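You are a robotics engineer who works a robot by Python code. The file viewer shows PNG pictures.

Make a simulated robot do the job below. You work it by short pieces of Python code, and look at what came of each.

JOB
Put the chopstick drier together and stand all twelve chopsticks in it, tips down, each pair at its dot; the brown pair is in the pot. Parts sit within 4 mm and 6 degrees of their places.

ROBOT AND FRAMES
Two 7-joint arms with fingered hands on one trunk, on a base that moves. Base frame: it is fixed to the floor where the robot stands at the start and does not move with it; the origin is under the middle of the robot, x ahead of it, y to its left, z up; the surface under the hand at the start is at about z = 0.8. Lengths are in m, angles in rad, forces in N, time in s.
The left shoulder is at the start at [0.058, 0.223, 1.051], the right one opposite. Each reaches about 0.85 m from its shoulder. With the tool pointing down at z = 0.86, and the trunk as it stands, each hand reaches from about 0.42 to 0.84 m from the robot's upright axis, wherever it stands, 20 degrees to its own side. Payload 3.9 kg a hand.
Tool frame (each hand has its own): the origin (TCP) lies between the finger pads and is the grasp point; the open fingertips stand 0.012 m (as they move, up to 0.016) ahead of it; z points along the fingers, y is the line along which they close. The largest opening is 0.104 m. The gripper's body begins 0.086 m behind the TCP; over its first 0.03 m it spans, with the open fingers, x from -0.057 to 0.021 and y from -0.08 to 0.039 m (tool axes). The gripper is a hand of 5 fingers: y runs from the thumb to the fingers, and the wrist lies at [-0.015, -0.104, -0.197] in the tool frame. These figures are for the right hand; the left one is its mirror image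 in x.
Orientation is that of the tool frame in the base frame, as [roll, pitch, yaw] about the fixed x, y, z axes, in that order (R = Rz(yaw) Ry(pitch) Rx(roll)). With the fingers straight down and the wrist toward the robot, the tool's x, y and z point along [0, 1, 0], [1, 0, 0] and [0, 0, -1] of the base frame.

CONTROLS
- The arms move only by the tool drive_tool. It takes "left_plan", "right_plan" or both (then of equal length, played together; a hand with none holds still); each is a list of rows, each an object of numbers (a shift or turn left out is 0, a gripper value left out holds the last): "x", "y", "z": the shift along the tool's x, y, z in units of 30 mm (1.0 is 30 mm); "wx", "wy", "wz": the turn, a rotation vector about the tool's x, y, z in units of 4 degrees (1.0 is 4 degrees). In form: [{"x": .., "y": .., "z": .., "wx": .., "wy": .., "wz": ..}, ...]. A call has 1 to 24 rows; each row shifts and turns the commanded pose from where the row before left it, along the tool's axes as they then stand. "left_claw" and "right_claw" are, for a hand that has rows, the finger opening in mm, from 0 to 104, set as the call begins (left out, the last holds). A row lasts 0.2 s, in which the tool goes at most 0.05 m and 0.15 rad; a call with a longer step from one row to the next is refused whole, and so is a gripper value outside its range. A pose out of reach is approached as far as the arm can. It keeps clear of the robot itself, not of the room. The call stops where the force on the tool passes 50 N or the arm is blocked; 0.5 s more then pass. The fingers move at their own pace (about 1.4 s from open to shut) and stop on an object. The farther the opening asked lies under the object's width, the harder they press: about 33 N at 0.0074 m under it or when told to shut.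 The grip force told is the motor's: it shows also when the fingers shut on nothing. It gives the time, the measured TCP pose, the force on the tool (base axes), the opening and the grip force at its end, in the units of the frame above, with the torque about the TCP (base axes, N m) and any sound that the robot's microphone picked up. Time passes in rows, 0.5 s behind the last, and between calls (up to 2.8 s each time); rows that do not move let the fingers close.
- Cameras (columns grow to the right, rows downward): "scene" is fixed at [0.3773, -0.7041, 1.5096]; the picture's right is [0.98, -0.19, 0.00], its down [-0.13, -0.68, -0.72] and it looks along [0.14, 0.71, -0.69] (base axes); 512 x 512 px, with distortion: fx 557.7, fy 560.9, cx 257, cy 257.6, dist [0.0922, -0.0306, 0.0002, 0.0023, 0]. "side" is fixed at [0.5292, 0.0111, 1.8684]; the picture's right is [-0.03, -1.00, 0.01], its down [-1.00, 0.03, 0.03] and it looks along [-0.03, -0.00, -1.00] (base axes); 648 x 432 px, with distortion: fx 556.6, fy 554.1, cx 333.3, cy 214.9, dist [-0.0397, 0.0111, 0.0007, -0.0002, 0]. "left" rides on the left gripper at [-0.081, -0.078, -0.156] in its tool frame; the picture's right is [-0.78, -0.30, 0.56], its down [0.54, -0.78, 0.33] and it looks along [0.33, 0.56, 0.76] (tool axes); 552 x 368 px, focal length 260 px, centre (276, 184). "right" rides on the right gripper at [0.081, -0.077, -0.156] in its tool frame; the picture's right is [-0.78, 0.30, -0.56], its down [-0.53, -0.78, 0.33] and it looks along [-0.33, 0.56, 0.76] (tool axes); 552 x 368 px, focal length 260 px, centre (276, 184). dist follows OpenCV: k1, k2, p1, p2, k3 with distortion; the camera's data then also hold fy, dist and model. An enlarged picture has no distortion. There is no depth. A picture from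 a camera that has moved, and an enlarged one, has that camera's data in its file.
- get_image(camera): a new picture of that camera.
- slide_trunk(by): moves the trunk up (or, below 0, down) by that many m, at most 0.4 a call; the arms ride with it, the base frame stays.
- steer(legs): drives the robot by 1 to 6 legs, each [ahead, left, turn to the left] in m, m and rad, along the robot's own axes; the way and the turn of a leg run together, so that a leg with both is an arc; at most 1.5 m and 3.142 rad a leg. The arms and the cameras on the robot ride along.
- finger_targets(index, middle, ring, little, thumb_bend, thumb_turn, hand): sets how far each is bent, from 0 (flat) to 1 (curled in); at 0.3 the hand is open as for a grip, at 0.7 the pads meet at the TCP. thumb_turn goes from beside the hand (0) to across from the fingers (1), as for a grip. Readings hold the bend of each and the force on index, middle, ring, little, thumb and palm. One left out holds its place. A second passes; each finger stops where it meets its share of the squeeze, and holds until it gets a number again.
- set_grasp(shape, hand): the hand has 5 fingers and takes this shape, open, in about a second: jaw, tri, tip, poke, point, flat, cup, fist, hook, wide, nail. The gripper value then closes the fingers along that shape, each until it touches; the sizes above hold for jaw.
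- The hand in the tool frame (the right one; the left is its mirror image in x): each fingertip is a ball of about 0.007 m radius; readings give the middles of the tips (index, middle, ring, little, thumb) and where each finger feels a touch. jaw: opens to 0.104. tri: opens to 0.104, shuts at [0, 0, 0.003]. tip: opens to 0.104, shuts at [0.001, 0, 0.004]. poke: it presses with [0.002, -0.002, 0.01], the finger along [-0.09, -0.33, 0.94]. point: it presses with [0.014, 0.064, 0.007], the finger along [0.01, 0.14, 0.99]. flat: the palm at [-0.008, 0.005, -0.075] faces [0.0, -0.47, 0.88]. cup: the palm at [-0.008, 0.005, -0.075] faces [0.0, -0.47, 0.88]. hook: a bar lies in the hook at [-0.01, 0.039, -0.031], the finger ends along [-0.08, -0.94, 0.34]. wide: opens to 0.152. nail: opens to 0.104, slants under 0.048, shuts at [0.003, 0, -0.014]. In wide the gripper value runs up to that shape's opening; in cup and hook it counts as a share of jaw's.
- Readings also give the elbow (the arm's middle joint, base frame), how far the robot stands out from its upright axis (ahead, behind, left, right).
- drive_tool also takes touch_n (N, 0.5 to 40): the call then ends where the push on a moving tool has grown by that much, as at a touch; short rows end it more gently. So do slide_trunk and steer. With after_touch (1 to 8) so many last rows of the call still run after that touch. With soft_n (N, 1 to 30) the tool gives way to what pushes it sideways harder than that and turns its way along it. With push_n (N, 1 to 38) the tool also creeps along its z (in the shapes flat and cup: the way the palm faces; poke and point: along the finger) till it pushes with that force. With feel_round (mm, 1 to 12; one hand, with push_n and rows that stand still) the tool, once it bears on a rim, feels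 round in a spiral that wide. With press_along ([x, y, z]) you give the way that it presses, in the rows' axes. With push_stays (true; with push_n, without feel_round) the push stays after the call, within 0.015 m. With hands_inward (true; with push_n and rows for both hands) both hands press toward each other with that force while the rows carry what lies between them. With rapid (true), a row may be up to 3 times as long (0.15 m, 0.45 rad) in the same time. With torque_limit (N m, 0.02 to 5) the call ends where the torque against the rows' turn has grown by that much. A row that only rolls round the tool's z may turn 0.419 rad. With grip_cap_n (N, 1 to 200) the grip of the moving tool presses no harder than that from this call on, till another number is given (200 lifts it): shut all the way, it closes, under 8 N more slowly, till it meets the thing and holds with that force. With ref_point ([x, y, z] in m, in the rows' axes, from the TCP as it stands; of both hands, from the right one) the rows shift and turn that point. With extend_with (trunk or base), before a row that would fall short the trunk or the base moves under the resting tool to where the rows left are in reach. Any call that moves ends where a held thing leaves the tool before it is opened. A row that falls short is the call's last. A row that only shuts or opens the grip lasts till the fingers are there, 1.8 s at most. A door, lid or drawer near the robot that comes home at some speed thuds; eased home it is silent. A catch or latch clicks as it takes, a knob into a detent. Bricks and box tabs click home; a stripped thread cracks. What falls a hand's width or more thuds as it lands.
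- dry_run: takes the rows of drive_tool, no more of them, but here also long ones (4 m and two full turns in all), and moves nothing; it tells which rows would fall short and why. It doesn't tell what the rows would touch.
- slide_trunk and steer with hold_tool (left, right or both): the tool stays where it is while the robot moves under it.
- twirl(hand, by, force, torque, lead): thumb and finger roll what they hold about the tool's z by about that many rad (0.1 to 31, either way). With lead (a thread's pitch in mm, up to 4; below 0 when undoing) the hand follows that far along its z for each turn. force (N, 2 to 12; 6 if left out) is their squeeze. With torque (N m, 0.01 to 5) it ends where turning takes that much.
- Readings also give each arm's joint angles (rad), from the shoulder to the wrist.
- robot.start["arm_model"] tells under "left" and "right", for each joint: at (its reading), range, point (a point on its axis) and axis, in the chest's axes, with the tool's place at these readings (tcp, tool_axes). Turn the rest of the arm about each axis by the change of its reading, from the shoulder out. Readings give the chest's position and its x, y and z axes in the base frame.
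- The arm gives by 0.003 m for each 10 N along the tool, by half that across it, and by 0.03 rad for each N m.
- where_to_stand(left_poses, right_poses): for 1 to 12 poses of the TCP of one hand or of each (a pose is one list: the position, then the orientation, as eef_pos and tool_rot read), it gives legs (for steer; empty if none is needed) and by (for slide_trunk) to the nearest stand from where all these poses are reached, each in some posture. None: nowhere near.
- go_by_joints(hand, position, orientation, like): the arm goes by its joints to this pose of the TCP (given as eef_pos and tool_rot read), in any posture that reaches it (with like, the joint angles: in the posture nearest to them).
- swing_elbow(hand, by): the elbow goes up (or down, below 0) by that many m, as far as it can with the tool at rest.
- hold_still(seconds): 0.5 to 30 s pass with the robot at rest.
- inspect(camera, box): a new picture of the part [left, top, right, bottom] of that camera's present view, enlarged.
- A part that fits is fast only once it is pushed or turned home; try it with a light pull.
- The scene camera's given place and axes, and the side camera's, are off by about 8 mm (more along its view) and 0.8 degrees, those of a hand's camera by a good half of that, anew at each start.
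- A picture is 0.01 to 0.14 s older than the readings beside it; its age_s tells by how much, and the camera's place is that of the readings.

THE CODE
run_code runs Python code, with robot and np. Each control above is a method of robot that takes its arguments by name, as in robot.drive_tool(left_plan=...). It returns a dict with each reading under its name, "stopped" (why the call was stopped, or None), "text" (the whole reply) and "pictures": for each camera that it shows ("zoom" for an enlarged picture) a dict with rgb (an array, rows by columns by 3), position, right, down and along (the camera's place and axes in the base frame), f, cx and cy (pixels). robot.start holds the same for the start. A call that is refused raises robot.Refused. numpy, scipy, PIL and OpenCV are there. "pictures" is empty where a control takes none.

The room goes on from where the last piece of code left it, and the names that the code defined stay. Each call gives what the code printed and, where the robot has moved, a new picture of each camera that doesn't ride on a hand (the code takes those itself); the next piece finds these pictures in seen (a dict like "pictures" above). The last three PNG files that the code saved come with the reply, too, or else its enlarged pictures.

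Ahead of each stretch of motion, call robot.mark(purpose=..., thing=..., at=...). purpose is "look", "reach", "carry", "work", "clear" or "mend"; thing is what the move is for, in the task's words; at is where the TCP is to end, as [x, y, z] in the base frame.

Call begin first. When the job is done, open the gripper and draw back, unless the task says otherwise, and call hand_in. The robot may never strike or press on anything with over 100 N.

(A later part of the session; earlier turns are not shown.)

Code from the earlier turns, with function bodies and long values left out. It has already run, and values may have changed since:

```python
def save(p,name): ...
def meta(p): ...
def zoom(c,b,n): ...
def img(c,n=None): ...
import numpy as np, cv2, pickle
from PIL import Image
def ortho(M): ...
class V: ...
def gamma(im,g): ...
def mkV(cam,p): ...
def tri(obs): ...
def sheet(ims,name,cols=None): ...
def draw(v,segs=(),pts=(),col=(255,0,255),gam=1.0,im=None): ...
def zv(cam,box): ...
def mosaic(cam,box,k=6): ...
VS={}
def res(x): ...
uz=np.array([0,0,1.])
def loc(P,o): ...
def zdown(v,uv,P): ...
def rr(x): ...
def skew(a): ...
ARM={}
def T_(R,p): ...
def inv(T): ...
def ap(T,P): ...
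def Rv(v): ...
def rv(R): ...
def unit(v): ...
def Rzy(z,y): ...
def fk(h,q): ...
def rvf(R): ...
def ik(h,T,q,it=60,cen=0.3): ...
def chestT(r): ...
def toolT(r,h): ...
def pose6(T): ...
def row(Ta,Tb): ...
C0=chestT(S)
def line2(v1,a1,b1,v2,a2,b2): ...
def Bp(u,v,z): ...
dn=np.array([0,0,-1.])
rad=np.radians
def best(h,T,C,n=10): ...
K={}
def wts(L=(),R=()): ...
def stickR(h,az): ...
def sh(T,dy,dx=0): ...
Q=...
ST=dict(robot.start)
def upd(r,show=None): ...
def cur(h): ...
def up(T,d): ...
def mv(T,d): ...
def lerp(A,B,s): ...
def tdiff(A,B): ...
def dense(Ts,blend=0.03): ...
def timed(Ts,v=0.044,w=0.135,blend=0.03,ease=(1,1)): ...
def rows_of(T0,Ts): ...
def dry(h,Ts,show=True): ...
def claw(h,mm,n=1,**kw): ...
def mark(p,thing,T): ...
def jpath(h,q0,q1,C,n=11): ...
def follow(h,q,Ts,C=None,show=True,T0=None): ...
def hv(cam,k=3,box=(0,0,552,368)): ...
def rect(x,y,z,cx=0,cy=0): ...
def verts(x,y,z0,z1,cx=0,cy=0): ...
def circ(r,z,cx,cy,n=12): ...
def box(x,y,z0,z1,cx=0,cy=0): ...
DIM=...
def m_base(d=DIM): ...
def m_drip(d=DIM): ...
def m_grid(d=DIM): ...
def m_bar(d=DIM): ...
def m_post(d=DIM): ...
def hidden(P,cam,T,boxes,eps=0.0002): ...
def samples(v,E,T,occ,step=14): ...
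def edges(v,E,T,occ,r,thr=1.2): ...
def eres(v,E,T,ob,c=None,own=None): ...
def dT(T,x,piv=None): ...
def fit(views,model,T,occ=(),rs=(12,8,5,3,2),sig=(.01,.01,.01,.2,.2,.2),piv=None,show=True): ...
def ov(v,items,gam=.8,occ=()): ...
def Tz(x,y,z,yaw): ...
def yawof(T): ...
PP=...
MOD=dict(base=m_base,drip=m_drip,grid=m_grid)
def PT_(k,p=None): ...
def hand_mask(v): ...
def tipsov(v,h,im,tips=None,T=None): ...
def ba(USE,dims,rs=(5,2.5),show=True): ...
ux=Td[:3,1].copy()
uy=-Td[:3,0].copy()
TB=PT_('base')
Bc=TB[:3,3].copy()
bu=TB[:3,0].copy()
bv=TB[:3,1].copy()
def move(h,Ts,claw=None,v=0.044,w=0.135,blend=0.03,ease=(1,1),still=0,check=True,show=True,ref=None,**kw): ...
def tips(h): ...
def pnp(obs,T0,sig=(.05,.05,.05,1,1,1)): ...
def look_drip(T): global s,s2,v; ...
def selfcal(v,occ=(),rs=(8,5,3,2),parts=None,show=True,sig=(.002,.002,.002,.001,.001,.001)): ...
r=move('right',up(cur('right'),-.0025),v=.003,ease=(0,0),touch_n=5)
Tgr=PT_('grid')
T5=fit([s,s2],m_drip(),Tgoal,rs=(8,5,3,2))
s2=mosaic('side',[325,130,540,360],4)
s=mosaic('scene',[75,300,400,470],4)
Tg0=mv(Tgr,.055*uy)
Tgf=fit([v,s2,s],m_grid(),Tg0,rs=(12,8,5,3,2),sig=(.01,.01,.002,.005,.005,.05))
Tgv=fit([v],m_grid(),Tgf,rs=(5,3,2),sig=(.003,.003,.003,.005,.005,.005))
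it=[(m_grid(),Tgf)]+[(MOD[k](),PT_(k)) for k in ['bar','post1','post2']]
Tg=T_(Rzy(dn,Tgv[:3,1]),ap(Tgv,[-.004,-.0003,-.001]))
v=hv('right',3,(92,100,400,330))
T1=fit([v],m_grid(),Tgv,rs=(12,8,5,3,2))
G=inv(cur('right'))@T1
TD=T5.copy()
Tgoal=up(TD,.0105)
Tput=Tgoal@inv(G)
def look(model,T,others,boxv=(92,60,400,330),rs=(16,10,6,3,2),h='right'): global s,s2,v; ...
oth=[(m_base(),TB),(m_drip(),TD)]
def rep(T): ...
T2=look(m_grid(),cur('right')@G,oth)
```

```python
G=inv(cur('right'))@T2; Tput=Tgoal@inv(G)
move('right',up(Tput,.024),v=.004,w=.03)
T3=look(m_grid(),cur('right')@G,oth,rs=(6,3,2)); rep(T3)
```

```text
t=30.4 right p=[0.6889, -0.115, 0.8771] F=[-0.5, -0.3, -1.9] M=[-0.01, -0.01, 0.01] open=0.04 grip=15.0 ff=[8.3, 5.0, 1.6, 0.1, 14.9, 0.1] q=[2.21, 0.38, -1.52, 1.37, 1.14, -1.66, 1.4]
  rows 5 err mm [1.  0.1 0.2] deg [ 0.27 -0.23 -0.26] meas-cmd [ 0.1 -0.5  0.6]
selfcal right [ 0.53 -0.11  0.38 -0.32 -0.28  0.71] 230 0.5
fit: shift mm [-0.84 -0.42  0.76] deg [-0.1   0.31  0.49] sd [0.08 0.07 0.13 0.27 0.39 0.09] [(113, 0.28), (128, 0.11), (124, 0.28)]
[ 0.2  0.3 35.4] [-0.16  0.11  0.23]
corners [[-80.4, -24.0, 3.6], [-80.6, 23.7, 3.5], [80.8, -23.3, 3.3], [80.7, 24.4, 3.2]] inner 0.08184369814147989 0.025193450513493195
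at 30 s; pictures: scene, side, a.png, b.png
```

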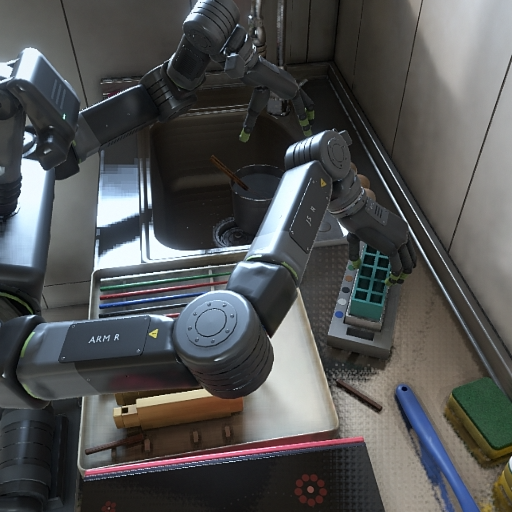

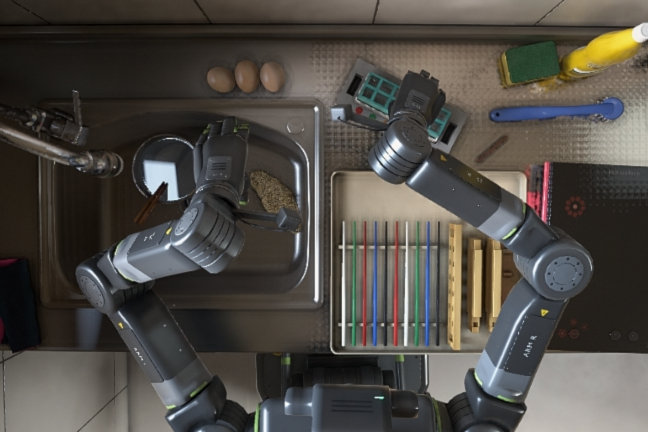

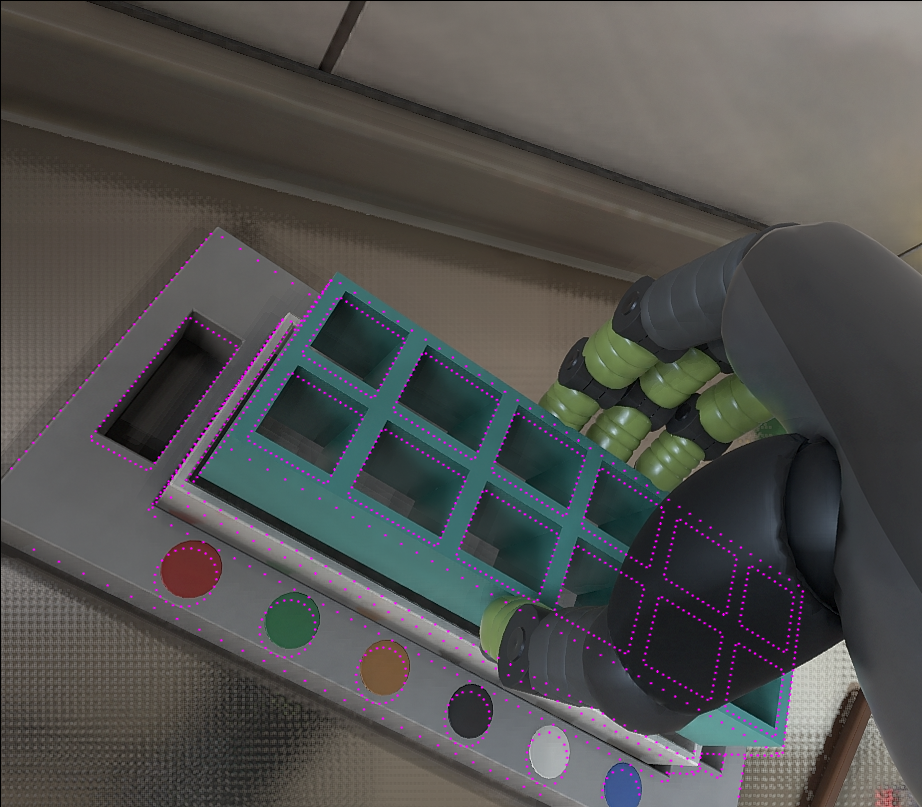

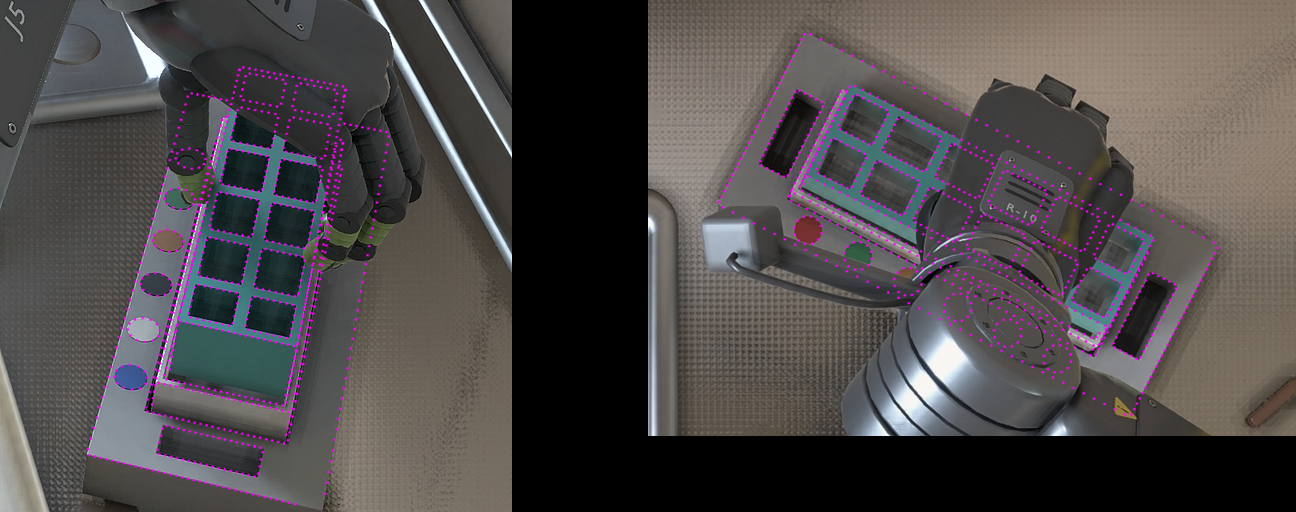

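```python
selfcal(v,[(T3,m_grid()[1])],parts=[(m_base(),TB)],rs=(20,14,8,5,3,2)); T3=fit([v,s,s2],m_grid(),T3,rs=(5,3,2)); rep(T3)
G=inv(cur('right'))@T3; Tput=Tgoal@inv(G)
r=move('right',[up(Tput,.021),up(Tput,-.001)],v=.005,blend=.001,ease=(0,0),touch_n=4)
s=zv('scene',[315,215,430,350]); s2=zv('side',[325,50,480,165])
T4=fit([s,s2],m_grid(),cur('right')@G,rs=(8,5,3,2),occ=[(To,m[1]) for m,To in oth]); rep(T4)
sheet([ov(s,oth+[(m_grid(),T4)]),ov(s2,oth+[(m_grid(),T4)])],'b')
```

```text
selfcal right [-0.5  -0.73 -0.9  -1.08  1.14 -0.35] 218 0.34
fit: shift mm [ 0.17  0.06 -0.07] deg [0.14 0.18 0.01] sd [0.06 0.07 0.12 0.2  0.22 0.08] [(232, 0.18), (128, 0.21), (126, 0.34)]
[ 0.1  0.4 35.3] [-0.39  0.16  0.24]
corners [[-80.5, -24.0, 3.7], [-80.7, 23.7, 3.4], [80.7, -23.3, 3.3], [80.5, 24.4, 3.0]] inner 0.08184369814147989 0.025193450513493195
STOPPED: stopped in row 6 (right hand): the force on the tool changed by as much as was asked; the commanded pose now lies on the row's line, as far along as the tool got
t=32.5 right p=[0.6883, -0.1157, 0.855] F=[0.2, -0.4, 1.2] M=[-0.02, -0.02, 0.01] open=0.0394 grip=15.1 ff=[8.2, 6.4, 1.2, 0.0, 14.6, 0.0] q=[2.17, 0.39, -1.54, 1.41, 1.1, -1.64, 1.44]
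  rows 6 err mm [-0.3 -0.9  3.7] deg [-0.3  -0.32  0.34] meas-cmd [0. 0. 0.]
fit: shift mm [ 0.69  0.76 -0.3 ] deg [-0.65 -0.45 -0.43] sd [0.13 0.16 0.27 0.42 0.67 0.11] [(121, 0.15), (116, 0.25)]
[-0.   0.5 12.9] [ 1.12 -0.48 -0.09]
corners [[-80.4, -22.6, -20.2], [-80.3, 25.1, -19.3], [80.8, -22.9, -18.9], [80.9, 24.8, -17.9]] inner 0.08184369814147989 0.025193450513493195
at 32 s; pictures: scene, side, b.png
```

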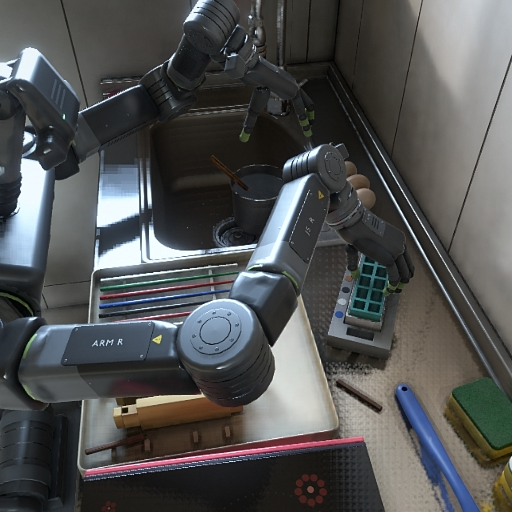

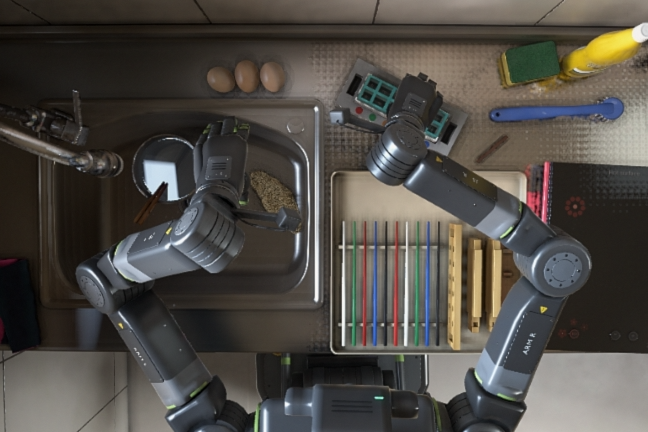

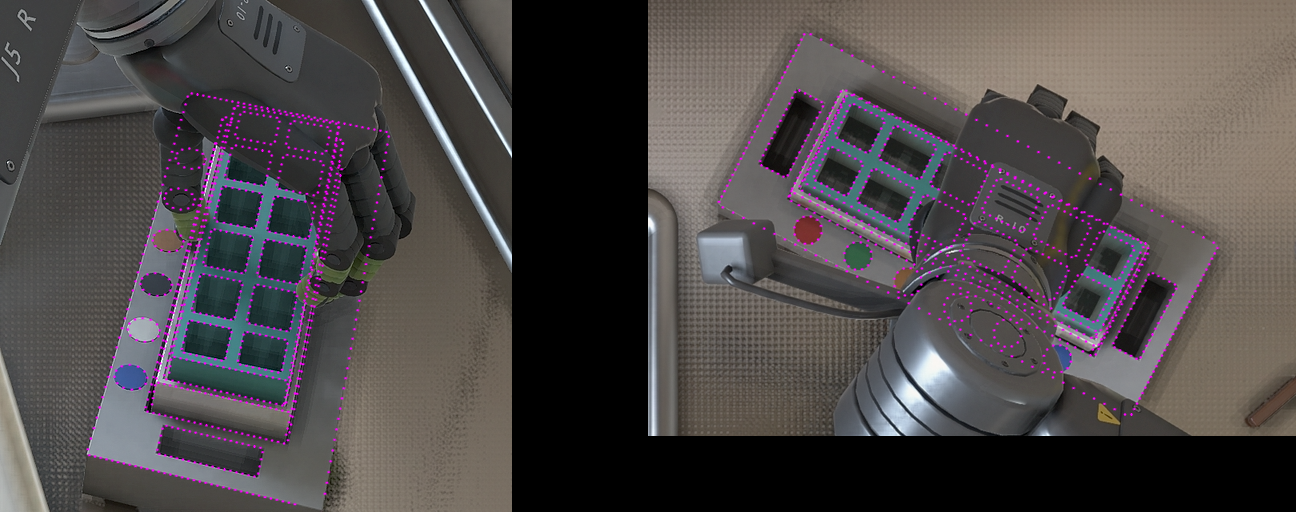

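```python
C1=chestT(ST)
def post_grip(k,th,along=.092,depth=.009):
    Tp=PT_(k); t=rad(th); ex=-Tp[:3,2]; R=Rzy(dn*np.cos(t)+ex*np.sin(t),-Tp[:3,0])
    thumb=ap(Tp,[0,-(.0285-depth),along]); return T_(R,thumb-R@[0,0,.003])
def post_goal(uu): return T_(np.array([bu,bv,uz]).T,Bp(uu,0,Bc[2]))
for th in [15,25,35]:
    Tg=post_grip('post2',th); G=inv(Tg)@PT_('post2'); Tp=post_goal(.099)@inv(G)
    print('th',th,'pick',Tg[:3,3],'put',Tp[:3,3],Tp[:3,2],Tp[:3,1])
    for dy in [0,-.1,-.2]:
        T0=cur('left')
        rr=robot.dry_run(left_plan=rows_of(T0,[sh(T,dy) for T in [up(Tg,.08),Tg,up(Tg,.1),up(Tp,.05),Tp]]))
        o=best('left',sh(Tp,dy),C1,6)
        print('  dy',dy,rr['text'].split('\n')[0][:200],(round(o[0][0],2),o[0][1].round(2),o[0][2][3]) if o else None)
```

```text
th 15 pick [ 0.3252 -0.2825  0.8534] put [ 0.6173 -0.1946  0.9197] [ 0.8484 -0.4617 -0.2588] [ 0.478   0.8784 -0.    ]
  dy 0 left hand would fall short: row 1, 2, 3, 4, 5 (row 1: the arm would meet the other arm; short by 0.095 m and 0.297 rad; another posture of the arm reaches the last pose; with extend_with the robot loo (np.float64(0.02), array([ 2.48, -0.38, -1.97,  1.4 ,  0.9 , -1.59, -2.85]), array([0.3689, 0.0851, 1.0727]))
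  dy -0.1 left hand would fall short: row 1, 2, 3, 4, 5 (row 1: the arm would meet the robot's body; short by 0.052 m and 0.192 rad; another posture of the arm reaches the last pose; with extend_with the robot  (np.float64(0.31), array([ 2.5 , -0.09, -1.99,  1.78, -2.33,  1.64,  0.38]), array([0.3882, 0.1763, 1.0942]))
  dy -0.2 left hand would fall short: row 1, 2, 3, 4 (row 1: the arm would meet the robot's body; short by 0.051 m and 0.227 rad; another posture of the arm reaches the last pose; with extend_with the robot loo (np.float64(0.32), array([ 2.61,  0.16, -2.12,  2.05,  0.75, -1.56, -2.68]), array([0.3718, 0.2593, 1.1217]))
th 25 pick [ 0.3247 -0.2825  0.8532] put [ 0.6175 -0.1947  0.9202] [ 0.7961 -0.4332 -0.4226] [ 0.478   0.8784 -0.    ]
  dy 0 left hand would fall short: row 1, 2, 3, 4, 5 (row 1: the arm would meet the robot's body; short by 0.135 m and 0.436 rad; another posture of the arm reaches the last pose; with extend_with the robot  (np.float64(0.06), array([ 2.41, -0.35, -1.83,  1.34, -2.21,  1.64,  0.04]), array([0.3809, 0.0959, 1.0605]))
  dy -0.1 left hand would fall short: row 1, 2, 3, 4, 5 (row 1: the arm would meet the robot's body; short by 0.133 m and 0.506 rad; another posture of the arm reaches the last pose; with extend_with the robot  (np.float64(0.34), array([ 2.5 , -0.06, -1.9 ,  1.72, -2.2 ,  1.62,  0.16]), array([0.3897, 0.1862, 1.0944]))
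  dy -0.2 left hand would fall short: row 1, 2, 3, 4 (row 1: the arm would meet the robot's body; short by 0.102 m and 0.471 rad; another posture of the arm reaches the last pose; with extend_with the robot loo (np.float64(0.39), array([ 2.5 ,  0.25, -1.92,  2.  , -2.3 ,  1.61,  0.15]), array([0.3862, 0.2864, 1.0934]))
th 35 pick [ 0.3242 -0.2825  0.8529] put [ 0.6177 -0.1948  0.9206] [ 0.7195 -0.3916 -0.5736] [0.478  0.8784 0.    ]
  dy 0 left hand would fall short: row 1, 2, 3, 4, 5 (row 1: the arm would meet the robot's body; short by 0.205 m and 0.681 rad; the last pose is in reach with the trunk moved by 0.05 m; with extend_with th (np.float64(0.05), array([ 2.42, -0.36, -1.77,  1.23, -2.08,  1.64, -0.17]), array([0.3781, 0.0925, 1.0627]))
  dy -0.1 left hand would fall short: row 1, 2, 3, 4, 5 (row 1: the arm would meet the robot's body; short by 0.179 m and 0.698 rad; another posture of the arm reaches the last pose; with extend_with the robot  (np.float64(0.35), array([ 2.49, -0.06, -1.83,  1.63, -2.06,  1.62, -0.06]), array([0.3897, 0.1875, 1.0948]))
  dy -0.2 left hand would fall short: row 1, 2, 3, 4 (row 1: the arm would meet the robot's body; short by 0.138 m and 0.646 rad; another posture of the arm reaches the last pose; with extend_with the robot loo (np.float64(0.06), array([ 2.07,  0.27, -1.4 ,  1.92,  0.65, -1.95,  2.76]), array([0.4284, 0.2937, 0.9718]))
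at 32 s; pictures: scene, side
```

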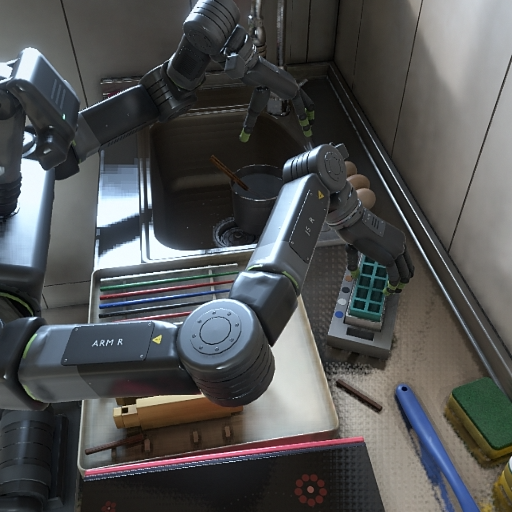

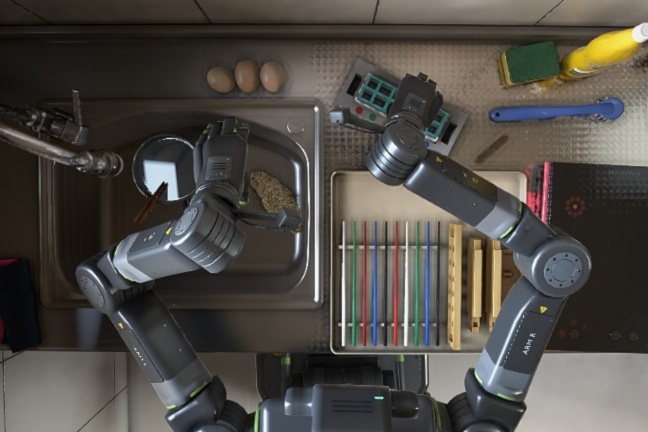

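```python
def Q2():
    q={}
    for th in [15,25]:
        for k,uu in [('post2',.099),('post1',-.099)]:
            Tg=post_grip(k,th); G=inv(Tg)@PT_(k); q['L',f'{k} pick {th}']=Tg; q['L',f'{k} put {th}']=post_goal(uu)@inv(G)
    q['L','bar pick']=K['left','bar pick']; q['L','bar put']=K['left','bar put palm up']
    q['R','bar pick']=K['right','bar pick']; q['R','bar put']=K['right','bar put palm up']
    for n in ['stick pick L','stick pick R']: q['L',n]=K['left',n]; q['R',n]=K['right',n]
    for uu in (-.07,.07):
        for zz in (1.03,1.19): q['L',f'stick {uu} {zz}']=T_(stickR('left',-50),Bp(uu,0,zz)); q['R',f'stick {uu} {zz}']=T_(stickR('right',20),Bp(uu,0,zz))
    for n in Q:
        if n.startswith('peg'): q['R',n]=Q[n]
    return q
for (h,n),T in Q2().items():
    o=[]; hh={'L':'left','R':'right'}[h]
    for dy in [0,-.1,-.16]:
        l,b=wts(**{h:[sh(T,dy)]}); bb=best(hh,sh(T,dy),C0,5)
        o.append((f'{b:+.1f}' if l==[] else ' no ')+(f' m{bb[0][0]:.2f}' if bb else '  ---  '))
    print(h,f'{n:20s}',o)
```

```text
L post2 pick 15        ['+0.1 m0.13', '+0.0 m0.42', '+0.0 m0.36']
L post2 put 15         ['+0.0 m0.01', '+0.0 m0.23', '+0.0 m0.34']
L post1 pick 15        ['+0.1 m0.23', '+0.0 m0.43', '+0.0 m0.27']
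L post1 put 15         ['+0.0 m0.30', '+0.0 m0.43', '+0.0 m0.50']
L post2 pick 25        ['+0.1 m0.10', '+0.0 m0.39', '+0.0 m0.28']
L post2 put 25         [' no  m0.02', '+0.0 m0.27', '+0.0 m0.36']
L post1 pick 25        ['+0.1 m0.21', '+0.0 m0.35', '+0.0 m0.18']
L post1 put 25         ['+0.0 m0.33', '+0.0 m0.47', '+0.0 m0.55']
L bar pick             ['+0.0 m0.36', '+0.0 m0.56', '+0.0 m0.43']
L bar put              [' no  m0.52', '+0.0 m0.74', '+0.0 m0.74']
R bar pick             ['+0.0 m0.30', '+0.0 m0.25', '+0.0 m0.28']
R bar put              ['+0.0 m0.55', ' no  m0.31', ' no  m0.12']
L stick pick L         ['+0.0 m0.09', ' no  m0.00', '+0.1 m0.01']
R stick pick L         ['+0.1 m0.08', '+0.0 m0.29', '+0.0 m0.46']
L stick pick R         ['+0.0 m0.42', '+0.0 m0.25', '+0.0 m0.13']
R stick pick R         [' no  m0.00', ' no   ---  ', '+0.1 m0.05']
L stick -0.07 1.03     ['+0.0 m0.32', '+0.0 m0.45', '+0.0 m0.61']
R stick -0.07 1.03     ['+0.0 m0.36', '+0.0 m0.30', ' no  m0.14']
L stick -0.07 1.19     ['+0.0 m0.35', '+0.0 m0.47', '+0.0 m0.69']
R stick -0.07 1.19     ['+0.0 m0.33', ' no  m0.32', ' no  m0.14']
L stick 0.07 1.03      ['+0.1 m0.28', '+0.1 m0.39', '+0.1 m0.45']
R stick 0.07 1.03      ['+0.0 m0.42', '+0.0 m0.36', '+0.0 m0.29']
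L stick 0.07 1.19      [' no  m0.26', '+0.0 m0.35', '+0.0 m0.40']
R stick 0.07 1.19      ['+0.0 m0.42', '+0.0 m0.32', '+0.0 m0.41']
R peg dn -0.099        [' no  m0.48', ' no   ---  ', ' no   ---  ']
R peg tilt -0.099      [' no  m0.62', ' no  m0.26', ' no  m0.07']
R peg palmup -0.099    ['+0.0 m0.71', ' no  m0.55', ' no  m0.46']
R peg dn 0.099         ['+0.0 m0.15', '+0.0  ---  ', ' no  m0.08']
R peg tilt 0.099       ['+0.0 m0.30', '+0.0 m0.58', '+0.0  ---  ']
R peg palmup 0.099     ['+0.0 m0.81', '+0.0 m0.22', '+0.0 m0.74']
R peg2 pick A          ['+0.0 m0.14', ' no   ---  ', ' no   ---  ']
R peg2 pick B          [' no   ---  ', '+0.1 m0.03', '+0.0  ---  ']
at 32 s; pictures: scene, side
```

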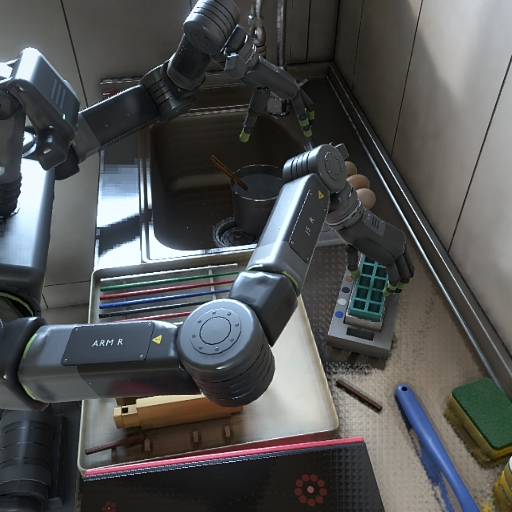

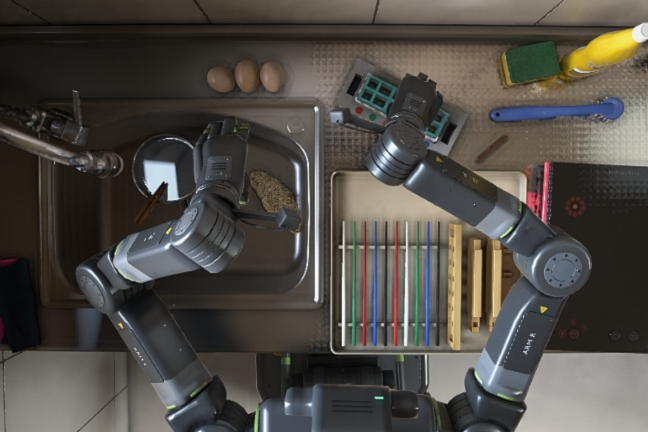

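```python
Tpark=T_(Rzy(dn,Rv([0,0,rad(10)])@ux),[.46,-.43,.93])
mark('clear','grid',Tpark)
claw('right',55)
move('right',[up(cur('right'),.06),mv(up(cur('right'),.08),[-.1,-.15,0]),Tpark],blend=[.025,.06])
print(ST['right_elbow'])
Tg=post_grip('post2',22)
mark('reach','post',Tg)
upd(robot.slide_trunk(by=0.1),['left','right'])
r=upd(robot.steer(legs=[[0,-.12,0]]),['left','right']); print(ST['robot x, y, heading'],ST['chest position'],ST['right_elbow'],ST['left_elbow'])
s=zv('scene',[315,215,430,350]); s2=zv('side',[325,50,480,165])
TG=fit([s,s2],m_grid(),Tgoal,rs=(8,5,3,2),occ=[(To,m[1]) for m,To in oth]); rep(TG)
fit([s,s2],m_base(),TB,rs=(8,5,3,2),occ=[(TG,m_grid()[1]),(TD,m_drip()[1])])
sheet([ov(s,oth+[(m_grid(),TG)]),ov(s2,oth+[(m_grid(),TG)])],'b')
```

```text
t=33.7 right p=[0.688, -0.1157, 0.8545] F=[0.1, -0.4, 0.1] M=[0.01, 0.01, -0.02] open=0.0551 grip=0.1 ff=[0.1, 0.1, 0.0, 0.0, 0.1, 0.1] q=[2.17, 0.38, -1.54, 1.4, 1.11, -1.65, 1.44]
t=37.4 right p=[0.4583, -0.4288, 0.9305] F=[-1.1, -0.7, 0.2] M=[0.01, -0.01, -0.02] open=0.0551 grip=0.0 ff=[0.1, 0.1, 0.0, 0.0, 0.0, 0.1] q=[2.26, 1.54, -1.2, 1.92, 1.66, -1.6, 0.27]
  rows 13 err mm [-1.7  1.2  0.5] deg [ 0.1   0.11 -0.32] meas-cmd [-1.7  1.2  0.5]
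[0.1345, -0.5474, 0.9433]
t=39.3 left p=[0.5808, 0.1576, 1.0745] F=[0.0, 0.5, -0.8] M=[-0.02, -0.01, -0.02] open=0.1037 grip=0.1 ff=[0.0, 0.0, 0.0, 0.0, 0.0, 0.0] q=[1.7, 0.41, -0.71, 1.56, 0.87, -2.0, 0.7]
t=39.3 right p=[0.4594, -0.4272, 1.0291] F=[0.3, -0.5, -0.6] M=[0.01, 0.02, 0.03] open=0.0551 grip=0.0 ff=[0.0, 0.1, 0.0, 0.0, 0.0, 0.0] q=[1.49, 1.39, -0.66, 1.82, 1.52, -1.6, 0.25]
t=41.2 left p=[0.5817, 0.0368, 1.0755] F=[-0.1, -0.4, 0.6] M=[0.03, 0.0, -0.01] open=0.1037 grip=0.0 ff=[0.1, 0.1, 0.0, 0.0, 0.1, 0.1] q=[1.7, 0.42, -0.7, 1.56, 0.87, -2.0, 0.7]
t=41.2 right p=[0.4592, -0.5489, 1.0291] F=[-0.2, 0.6, -0.3] M=[-0.02, -0.03, 0.02] open=0.0551 grip=0.0 ff=[0.0, 0.0, 0.1, 0.0, 0.0, 0.0] q=[1.5, 1.39, -0.67, 1.82, 1.52, -1.6, 0.25]
[-0.0033, -0.1173, -0.001] [0.0219, -0.1222, 1.0543] [0.1326, -0.6628, 1.0431] [0.3641, 0.2224, 1.0502]
fit: shift mm [-0.16 -0.57  0.63] deg [-0.03  0.06 -0.6 ] sd [0.1  0.12 0.19 0.33 0.55 0.09] [(159, 0.11), (164, 0.13)]
[ 0.6  0.1 11.1] [-0.04 -0.05 -0.6 ]
corners [[-80.3, -22.9, -20.9], [-79.8, 24.8, -21.0], [81.0, -24.6, -20.8], [81.5, 23.1, -20.8]] inner 0.08184369814147989 0.025193450513493195
fit: shift mm [-0.05  0.01 -0.07] deg [-0.01 -0.01  0.01] sd [0.08 0.1  0.21 0.17 0.29 0.06] [(221, 0.26), (225, 0.2)]
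at 41 s; pictures: scene, side, b.png
```

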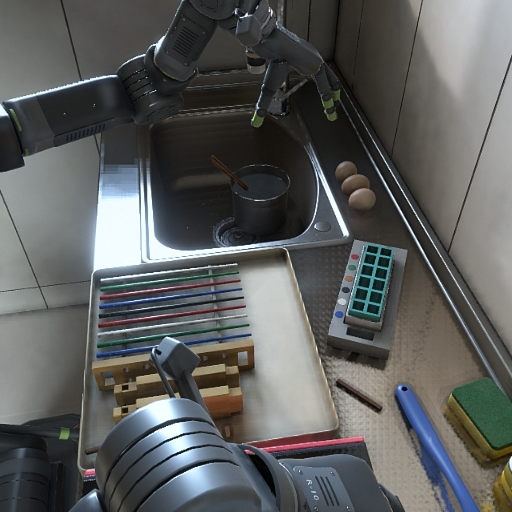

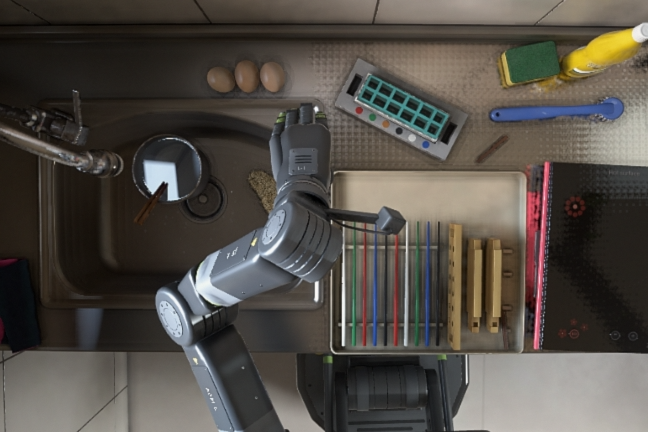

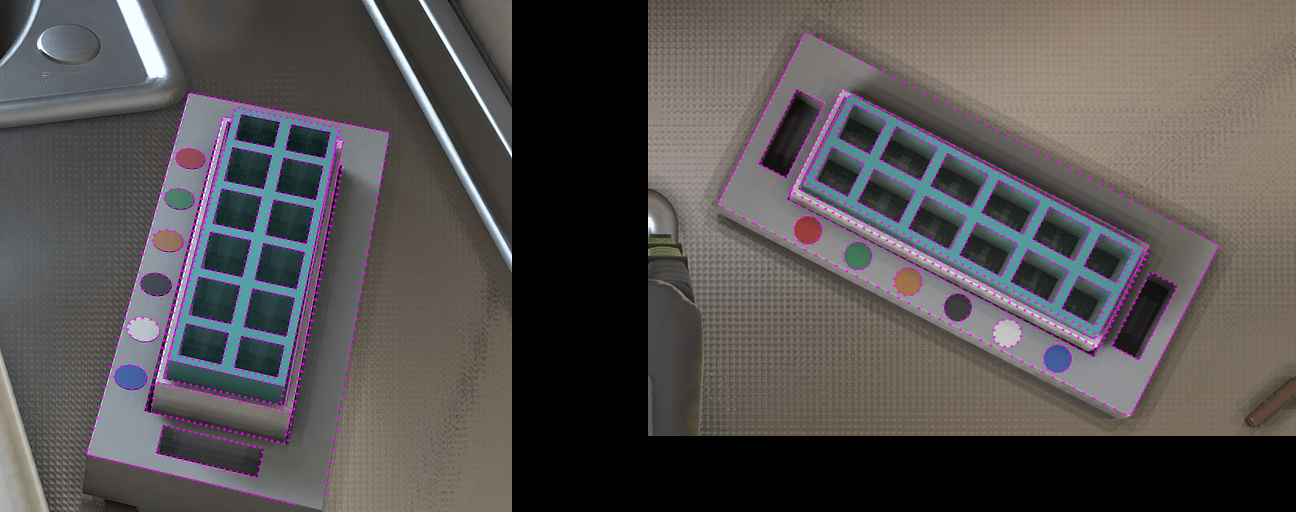

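```python
VS['L2']=hv('left',4,(280,60,552,368)); VS['L2'].mask=hand_mask(VS['L2'])
VS['R9']=hv('right',4,(0,0,240,280))
PP['dripB']=np.r_[TD[:3,3],yawof(TD)]; PP['gridB']=np.r_[TG[:3,3],yawof(TG)]; MOD.update(dripB=m_drip,gridB=m_grid)
oth=[(m_base(),TB),(m_drip(),TD),(m_grid(),TG)]
allp=oth+[(MOD[k](),PT_(k)) for k in ['bar','post1','post2']]
selfcal(VS['L2'],parts=allp,rs=(20,14,8,5,3,2)); selfcal(VS['R9'],parts=allp,rs=(20,14,8,5,3,2))
Image.fromarray(ov(VS['L2'],allp)).save('a.png'); Image.fromarray(ov(VS['R9'],allp)).save('b.png')
Tg=post_grip('post2',22); G=inv(Tg)@PT_('post2'); Tp=post_goal(-.099)@inv(G); Tp2=post_goal(.099)@inv(G)
dry('left',[up(Tg,.07),Tg,up(Tg,.09),up(Tp,.06),Tp])
dry('left',[up(Tg,.07),Tg,up(Tg,.09),up(Tp2,.06),Tp2])
follow('left',ST['left_joint angles'],[up(Tg,.07),Tg,up(Tg,.09),up(Tp,.06),Tp])
```

```text
selfcal left [ 0.18  0.87  0.64  0.01 -0.53  0.07] 634 0.39
selfcal right [ 0.44  1.04  0.95  0.69 -0.05  0.02] 79 0.36
dry: every row is in reach
dry: every row is in reach
   [ 0.325 -0.283  0.923] q [ 1.79  0.05 -1.38  2.08  1.11 -1.26  0.37] margin 0.06 err 0.0 elbow [0.39 0.1  1.07]
   [ 0.325 -0.283  0.853] q [ 1.67  0.06 -1.54  2.1   0.92 -1.19  0.41] margin 0.41 err 0.0 elbow [0.39 0.1  1.02]
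   [ 0.325 -0.283  0.943] q [ 1.84  0.05 -1.35  2.07  1.17 -1.27  0.36] margin 0.42 err 0.0 elbow [0.39 0.1  1.08]
   [ 0.712 -0.021  0.98 ] q [ 1.07  0.18 -0.61  1.66 -0.21 -1.38  2.07] margin 0.28 err 0.0 elbow [0.32 0.15 0.86]
   [ 0.712 -0.021  0.92 ] q [ 0.95  0.19 -0.62  1.64 -0.29 -1.26  2.13] margin 0.59 err 0.0 elbow [0.3  0.15 0.83]
at 41 s; pictures: scene, side, a.png, b.png
```

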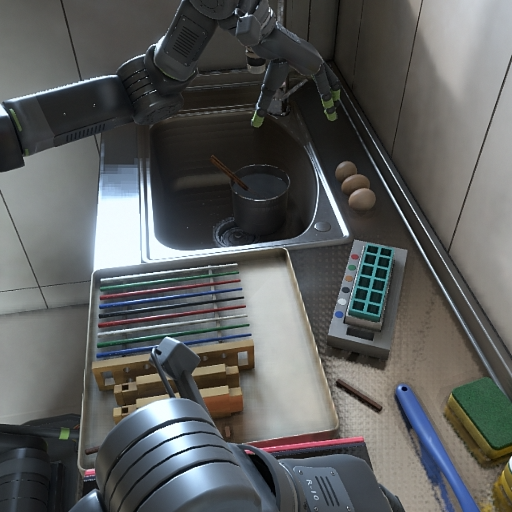

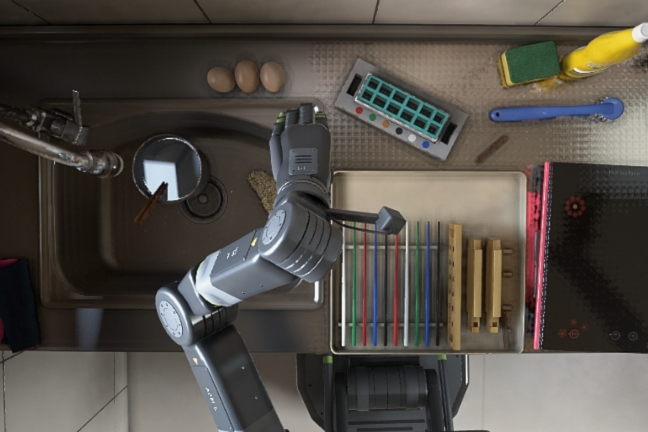

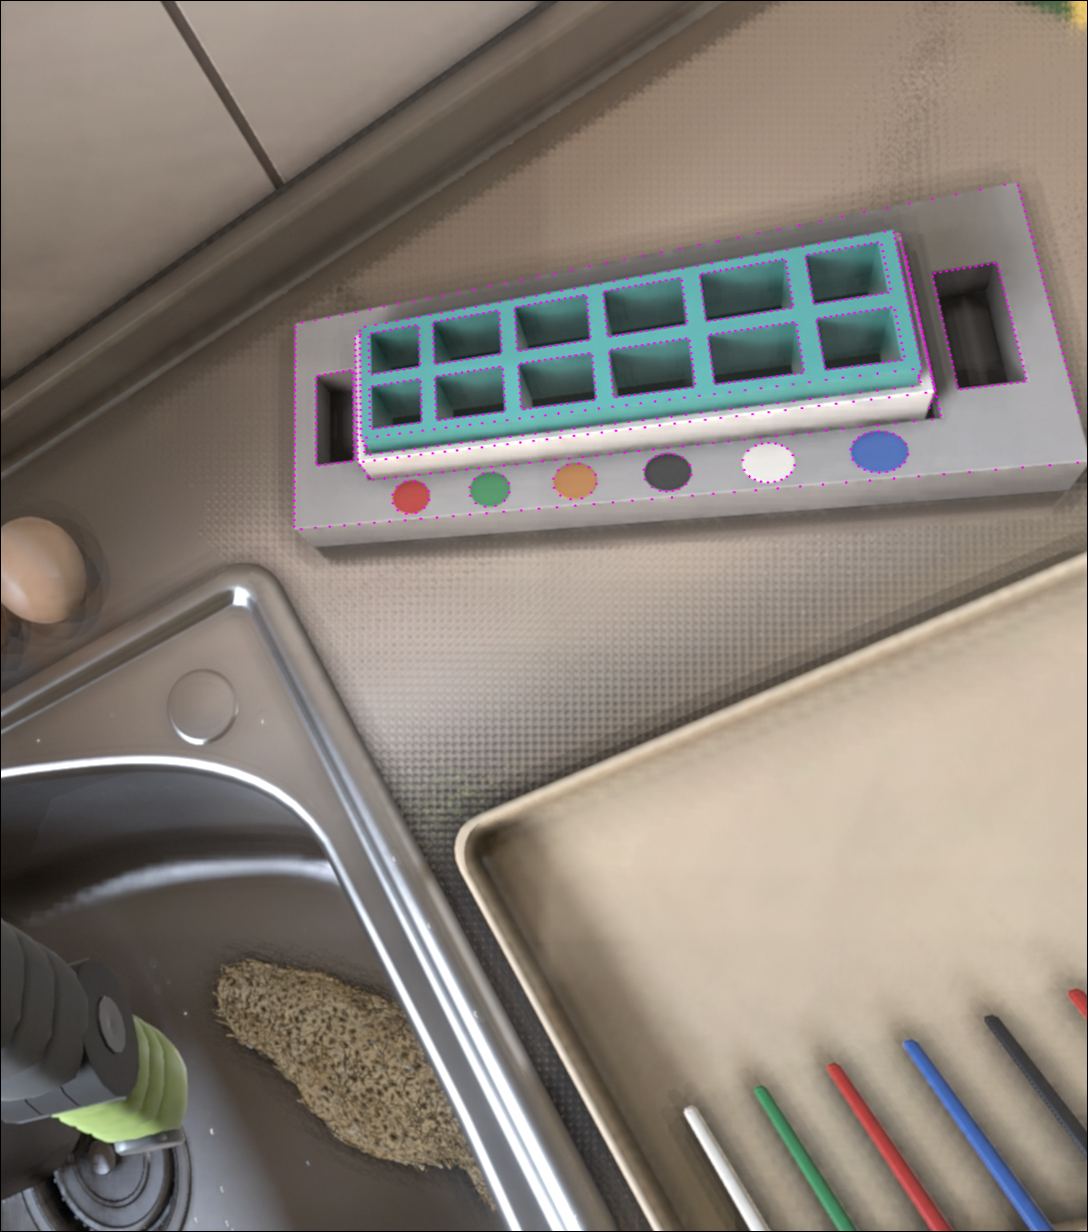

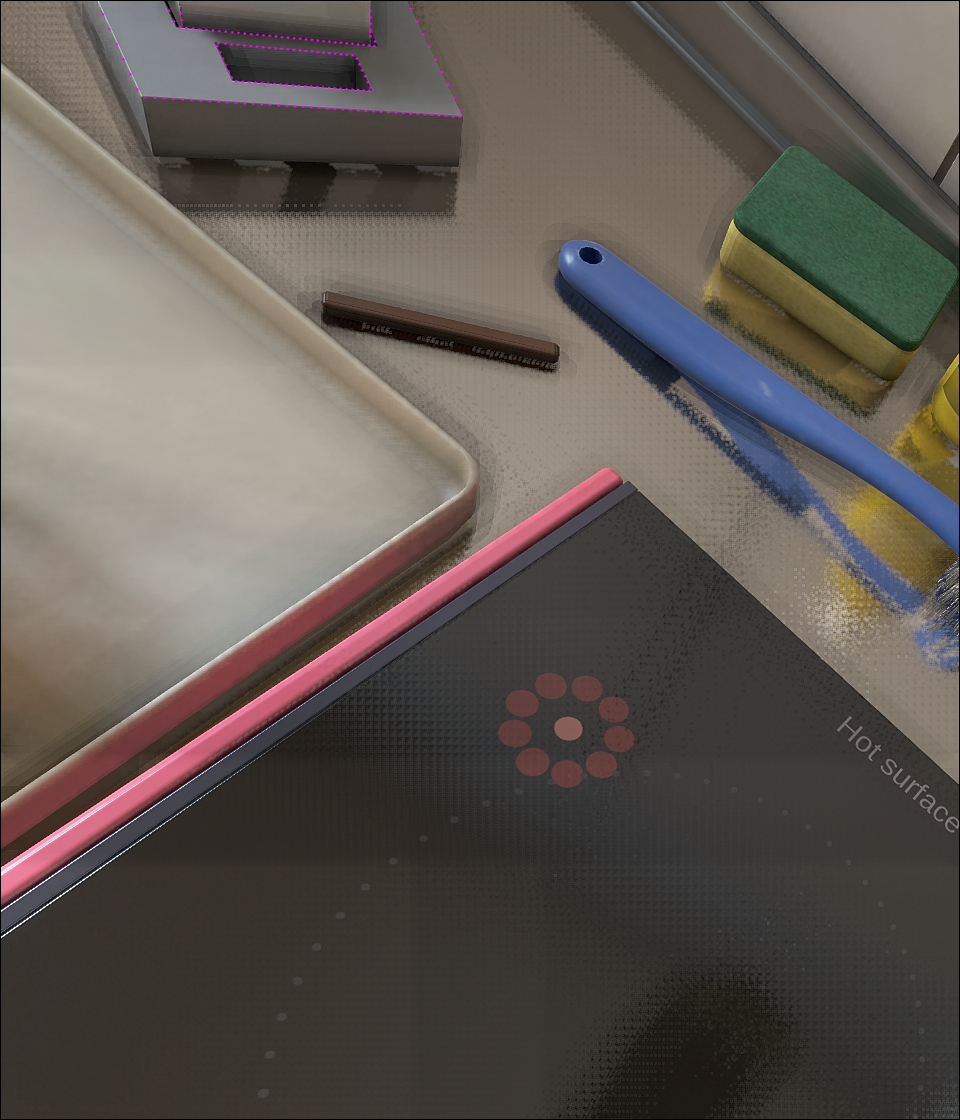

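```python
def family(h,T,q,C=None,n=40,show=True):
    C=chestT(ST) if C is None else C; Tc=inv(C)@T; lo,hi=ARM[h]['lim'].T; q0,e,_=ik(h,Tc,q,cen=0); out=[]
    for sgn in (1,-1):
        q=q0.copy(); prev=None
        for k in range(n):
            p,R,P,W=fk(h,q); J=np.vstack([np.cross(W,p-P).T,W.T]); nv=np.linalg.svd(J)[2][-1]
            nv=nv*np.sign(nv@prev) if prev is not None else nv*sgn*np.sign(nv[0]); prev=nv
            m=np.minimum(q-lo,hi-q).min()
            if k or sgn>0: out.append((sgn*k,q.copy(),ap(C,P[3]),m))
            q2=q+.15*nv
            if ((q2<lo)|(q2>hi)).any(): break
            q,e,_=ik(h,Tc,q2,it=8,cen=0)
    out.sort(key=lambda o:o[0])
    if show:
        for o in out[::max(1,len(out)//7)]+[out[-1]]: print('   ',o[1].round(2),'elbow',o[2].round(2),'m',round(o[3],2))
    return out
for T in [Tp,up(Tp,.06),Tp2]:
    print(T[:3,3]); family('left',T,[.95,.19,-.62,1.64,-.29,-1.26,2.13])
mark('reach','post',Tg)
move('left',[up(Tg,.09),up(Tg,.03)],claw=21,blend=.05)
print(ST['left_elbow']); tips('left')
v=hv('left',3,(130,100,552,368)); VS['L3']=v
parts=[(MOD[k](),PT_(k)) for k in ['bar','post1','post2']]
selfcal(v,parts=parts,rs=(20,14,8,5,3,2))
Image.fromarray(tipsov(v,'left',ov(v,parts))).save('a.png')
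```

```text
[ 0.7121 -0.0207  0.92  ]
    [ 0.77 -0.33 -0.06  1.64 -0.56 -1.01  1.54] elbow [ 0.25 -0.    0.8 ] m 0.07
    [ 0.79 -0.17 -0.22  1.64 -0.5  -1.1   1.71] elbow [0.26 0.04 0.8 ] m 0.23
    [ 0.84 -0.02 -0.37  1.64 -0.42 -1.17  1.88] elbow [0.28 0.09 0.8 ] m 0.38
    [ 0.91  0.12 -0.54  1.64 -0.34 -1.24  2.05] elbow [0.29 0.13 0.82] m 0.52
    [ 1.    0.25 -0.71  1.64 -0.25 -1.28  2.21] elbow [0.31 0.17 0.84] m 0.65
    [ 1.11  0.35 -0.89  1.64 -0.15 -1.32  2.37] elbow [0.32 0.2  0.87] m 0.63
    [ 1.23  0.43 -1.07  1.64 -0.06 -1.33  2.53] elbow [0.33 0.22 0.91] m 0.47
    [ 1.37  0.48 -1.27  1.64  0.03 -1.33  2.68] elbow [0.34 0.24 0.94] m 0.33
    [ 1.51  0.5  -1.47  1.64  0.11 -1.32  2.82] elbow [0.35 0.24 0.98] m 0.18
    [ 1.66  0.5  -1.67  1.64  0.2  -1.3   2.96] elbow [0.35 0.24 1.02] m 0.04
    [ 1.66  0.5  -1.67  1.64  0.2  -1.3   2.96] elbow [0.35 0.24 1.02] m 0.04
[ 0.7121 -0.0207  0.98  ]
    [ 0.89 -0.36 -0.04  1.66 -0.55 -1.14  1.48] elbow [ 0.28 -0.01  0.83] m 0.05
    [ 0.91 -0.2  -0.2   1.66 -0.47 -1.23  1.64] elbow [0.29 0.03 0.82] m 0.21
    [ 0.96 -0.04 -0.35  1.66 -0.38 -1.3   1.81] elbow [0.3  0.08 0.83] m 0.36
    [ 1.02  0.1  -0.51  1.66 -0.27 -1.35  1.97] elbow [0.32 0.12 0.85] m 0.5
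    [ 1.11  0.23 -0.67  1.66 -0.17 -1.39  2.13] elbow [0.33 0.16 0.87] m 0.62
    [ 1.21  0.33 -0.85  1.66 -0.06 -1.4   2.29] elbow [0.34 0.19 0.9 ] m 0.6
    [ 1.33  0.42 -1.03  1.66  0.04 -1.41  2.45] elbow [0.34 0.22 0.94] m 0.56
    [ 1.47  0.47 -1.22  1.66  0.14 -1.39  2.59] elbow [0.35 0.23 0.97] m 0.41
    [ 1.61  0.51 -1.42  1.66  0.23 -1.37  2.73] elbow [0.35 0.24 1.01] m 0.27
    [ 1.76  0.51 -1.62  1.66  0.31 -1.33  2.87] elbow [0.35 0.25 1.05] m 0.13
    [ 1.83  0.51 -1.72  1.66  0.36 -1.31  2.94] elbow [0.35 0.24 1.07] m 0.06
[ 0.6174 -0.1946  0.92  ]
    [ 0.69 -0.39 -0.62  1.64 -0.87 -1.33  2.  ] elbow [ 0.22 -0.03  0.8 ] m 0.01
    [ 0.8  -0.27 -0.75  1.64 -0.75 -1.45  2.12] elbow [0.25 0.   0.8 ] m 0.13
    [ 0.92 -0.16 -0.88  1.64 -0.61 -1.56  2.25] elbow [0.29 0.03 0.82] m 0.24
    [ 1.04 -0.07 -1.02  1.64 -0.47 -1.64  2.39] elbow [0.31 0.06 0.85] m 0.33
    [ 1.17 -0.   -1.16  1.64 -0.32 -1.7   2.54] elbow [0.34 0.08 0.88] m 0.31
    [ 1.3   0.04 -1.31  1.64 -0.16 -1.74  2.69] elbow [0.36 0.1  0.91] m 0.27
    [ 1.44  0.07 -1.46  1.64 -0.   -1.75  2.84] elbow [0.37 0.1  0.95] m 0.16
    [ 1.58  0.07 -1.61  1.64  0.15 -1.74  3.  ] elbow [0.38 0.11 0.99] m 0.01
    [ 1.58  0.07 -1.61  1.64  0.15 -1.74  3.  ] elbow [0.38 0.11 0.99] m 0.01
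t=45.5 left p=[0.3225, -0.2806, 0.8835] F=[-0.4, 0.5, 0.8] M=[-0.02, 0.0, -0.02] open=0.019 grip=0.1 ff=[0.0, 0.0, 0.1, 0.0, 0.0, 0.1] q=[1.55, 0.03, -1.34, 2.12, 0.94, -1.39, 0.3]
  rows 16 err mm [-2.3  1.9  0.2] deg [ 0.02 -0.29 -0.06] meas-cmd [-2.3  1.9  0.2]
[0.385, 0.0905, 0.9848]
tips [[-5.7, 16.5, 4.4], [11.1, 17.4, 4.0], [27.4, 17.8, -0.5], [42.2, 20.1, -11.9], [0.7, -18.4, 2.6]] {}
selfcal left [-0.96  0.   -1.9   0.56 -0.38  0.13] 340 0.43
at 46 s; pictures: scene, side, a.png
```

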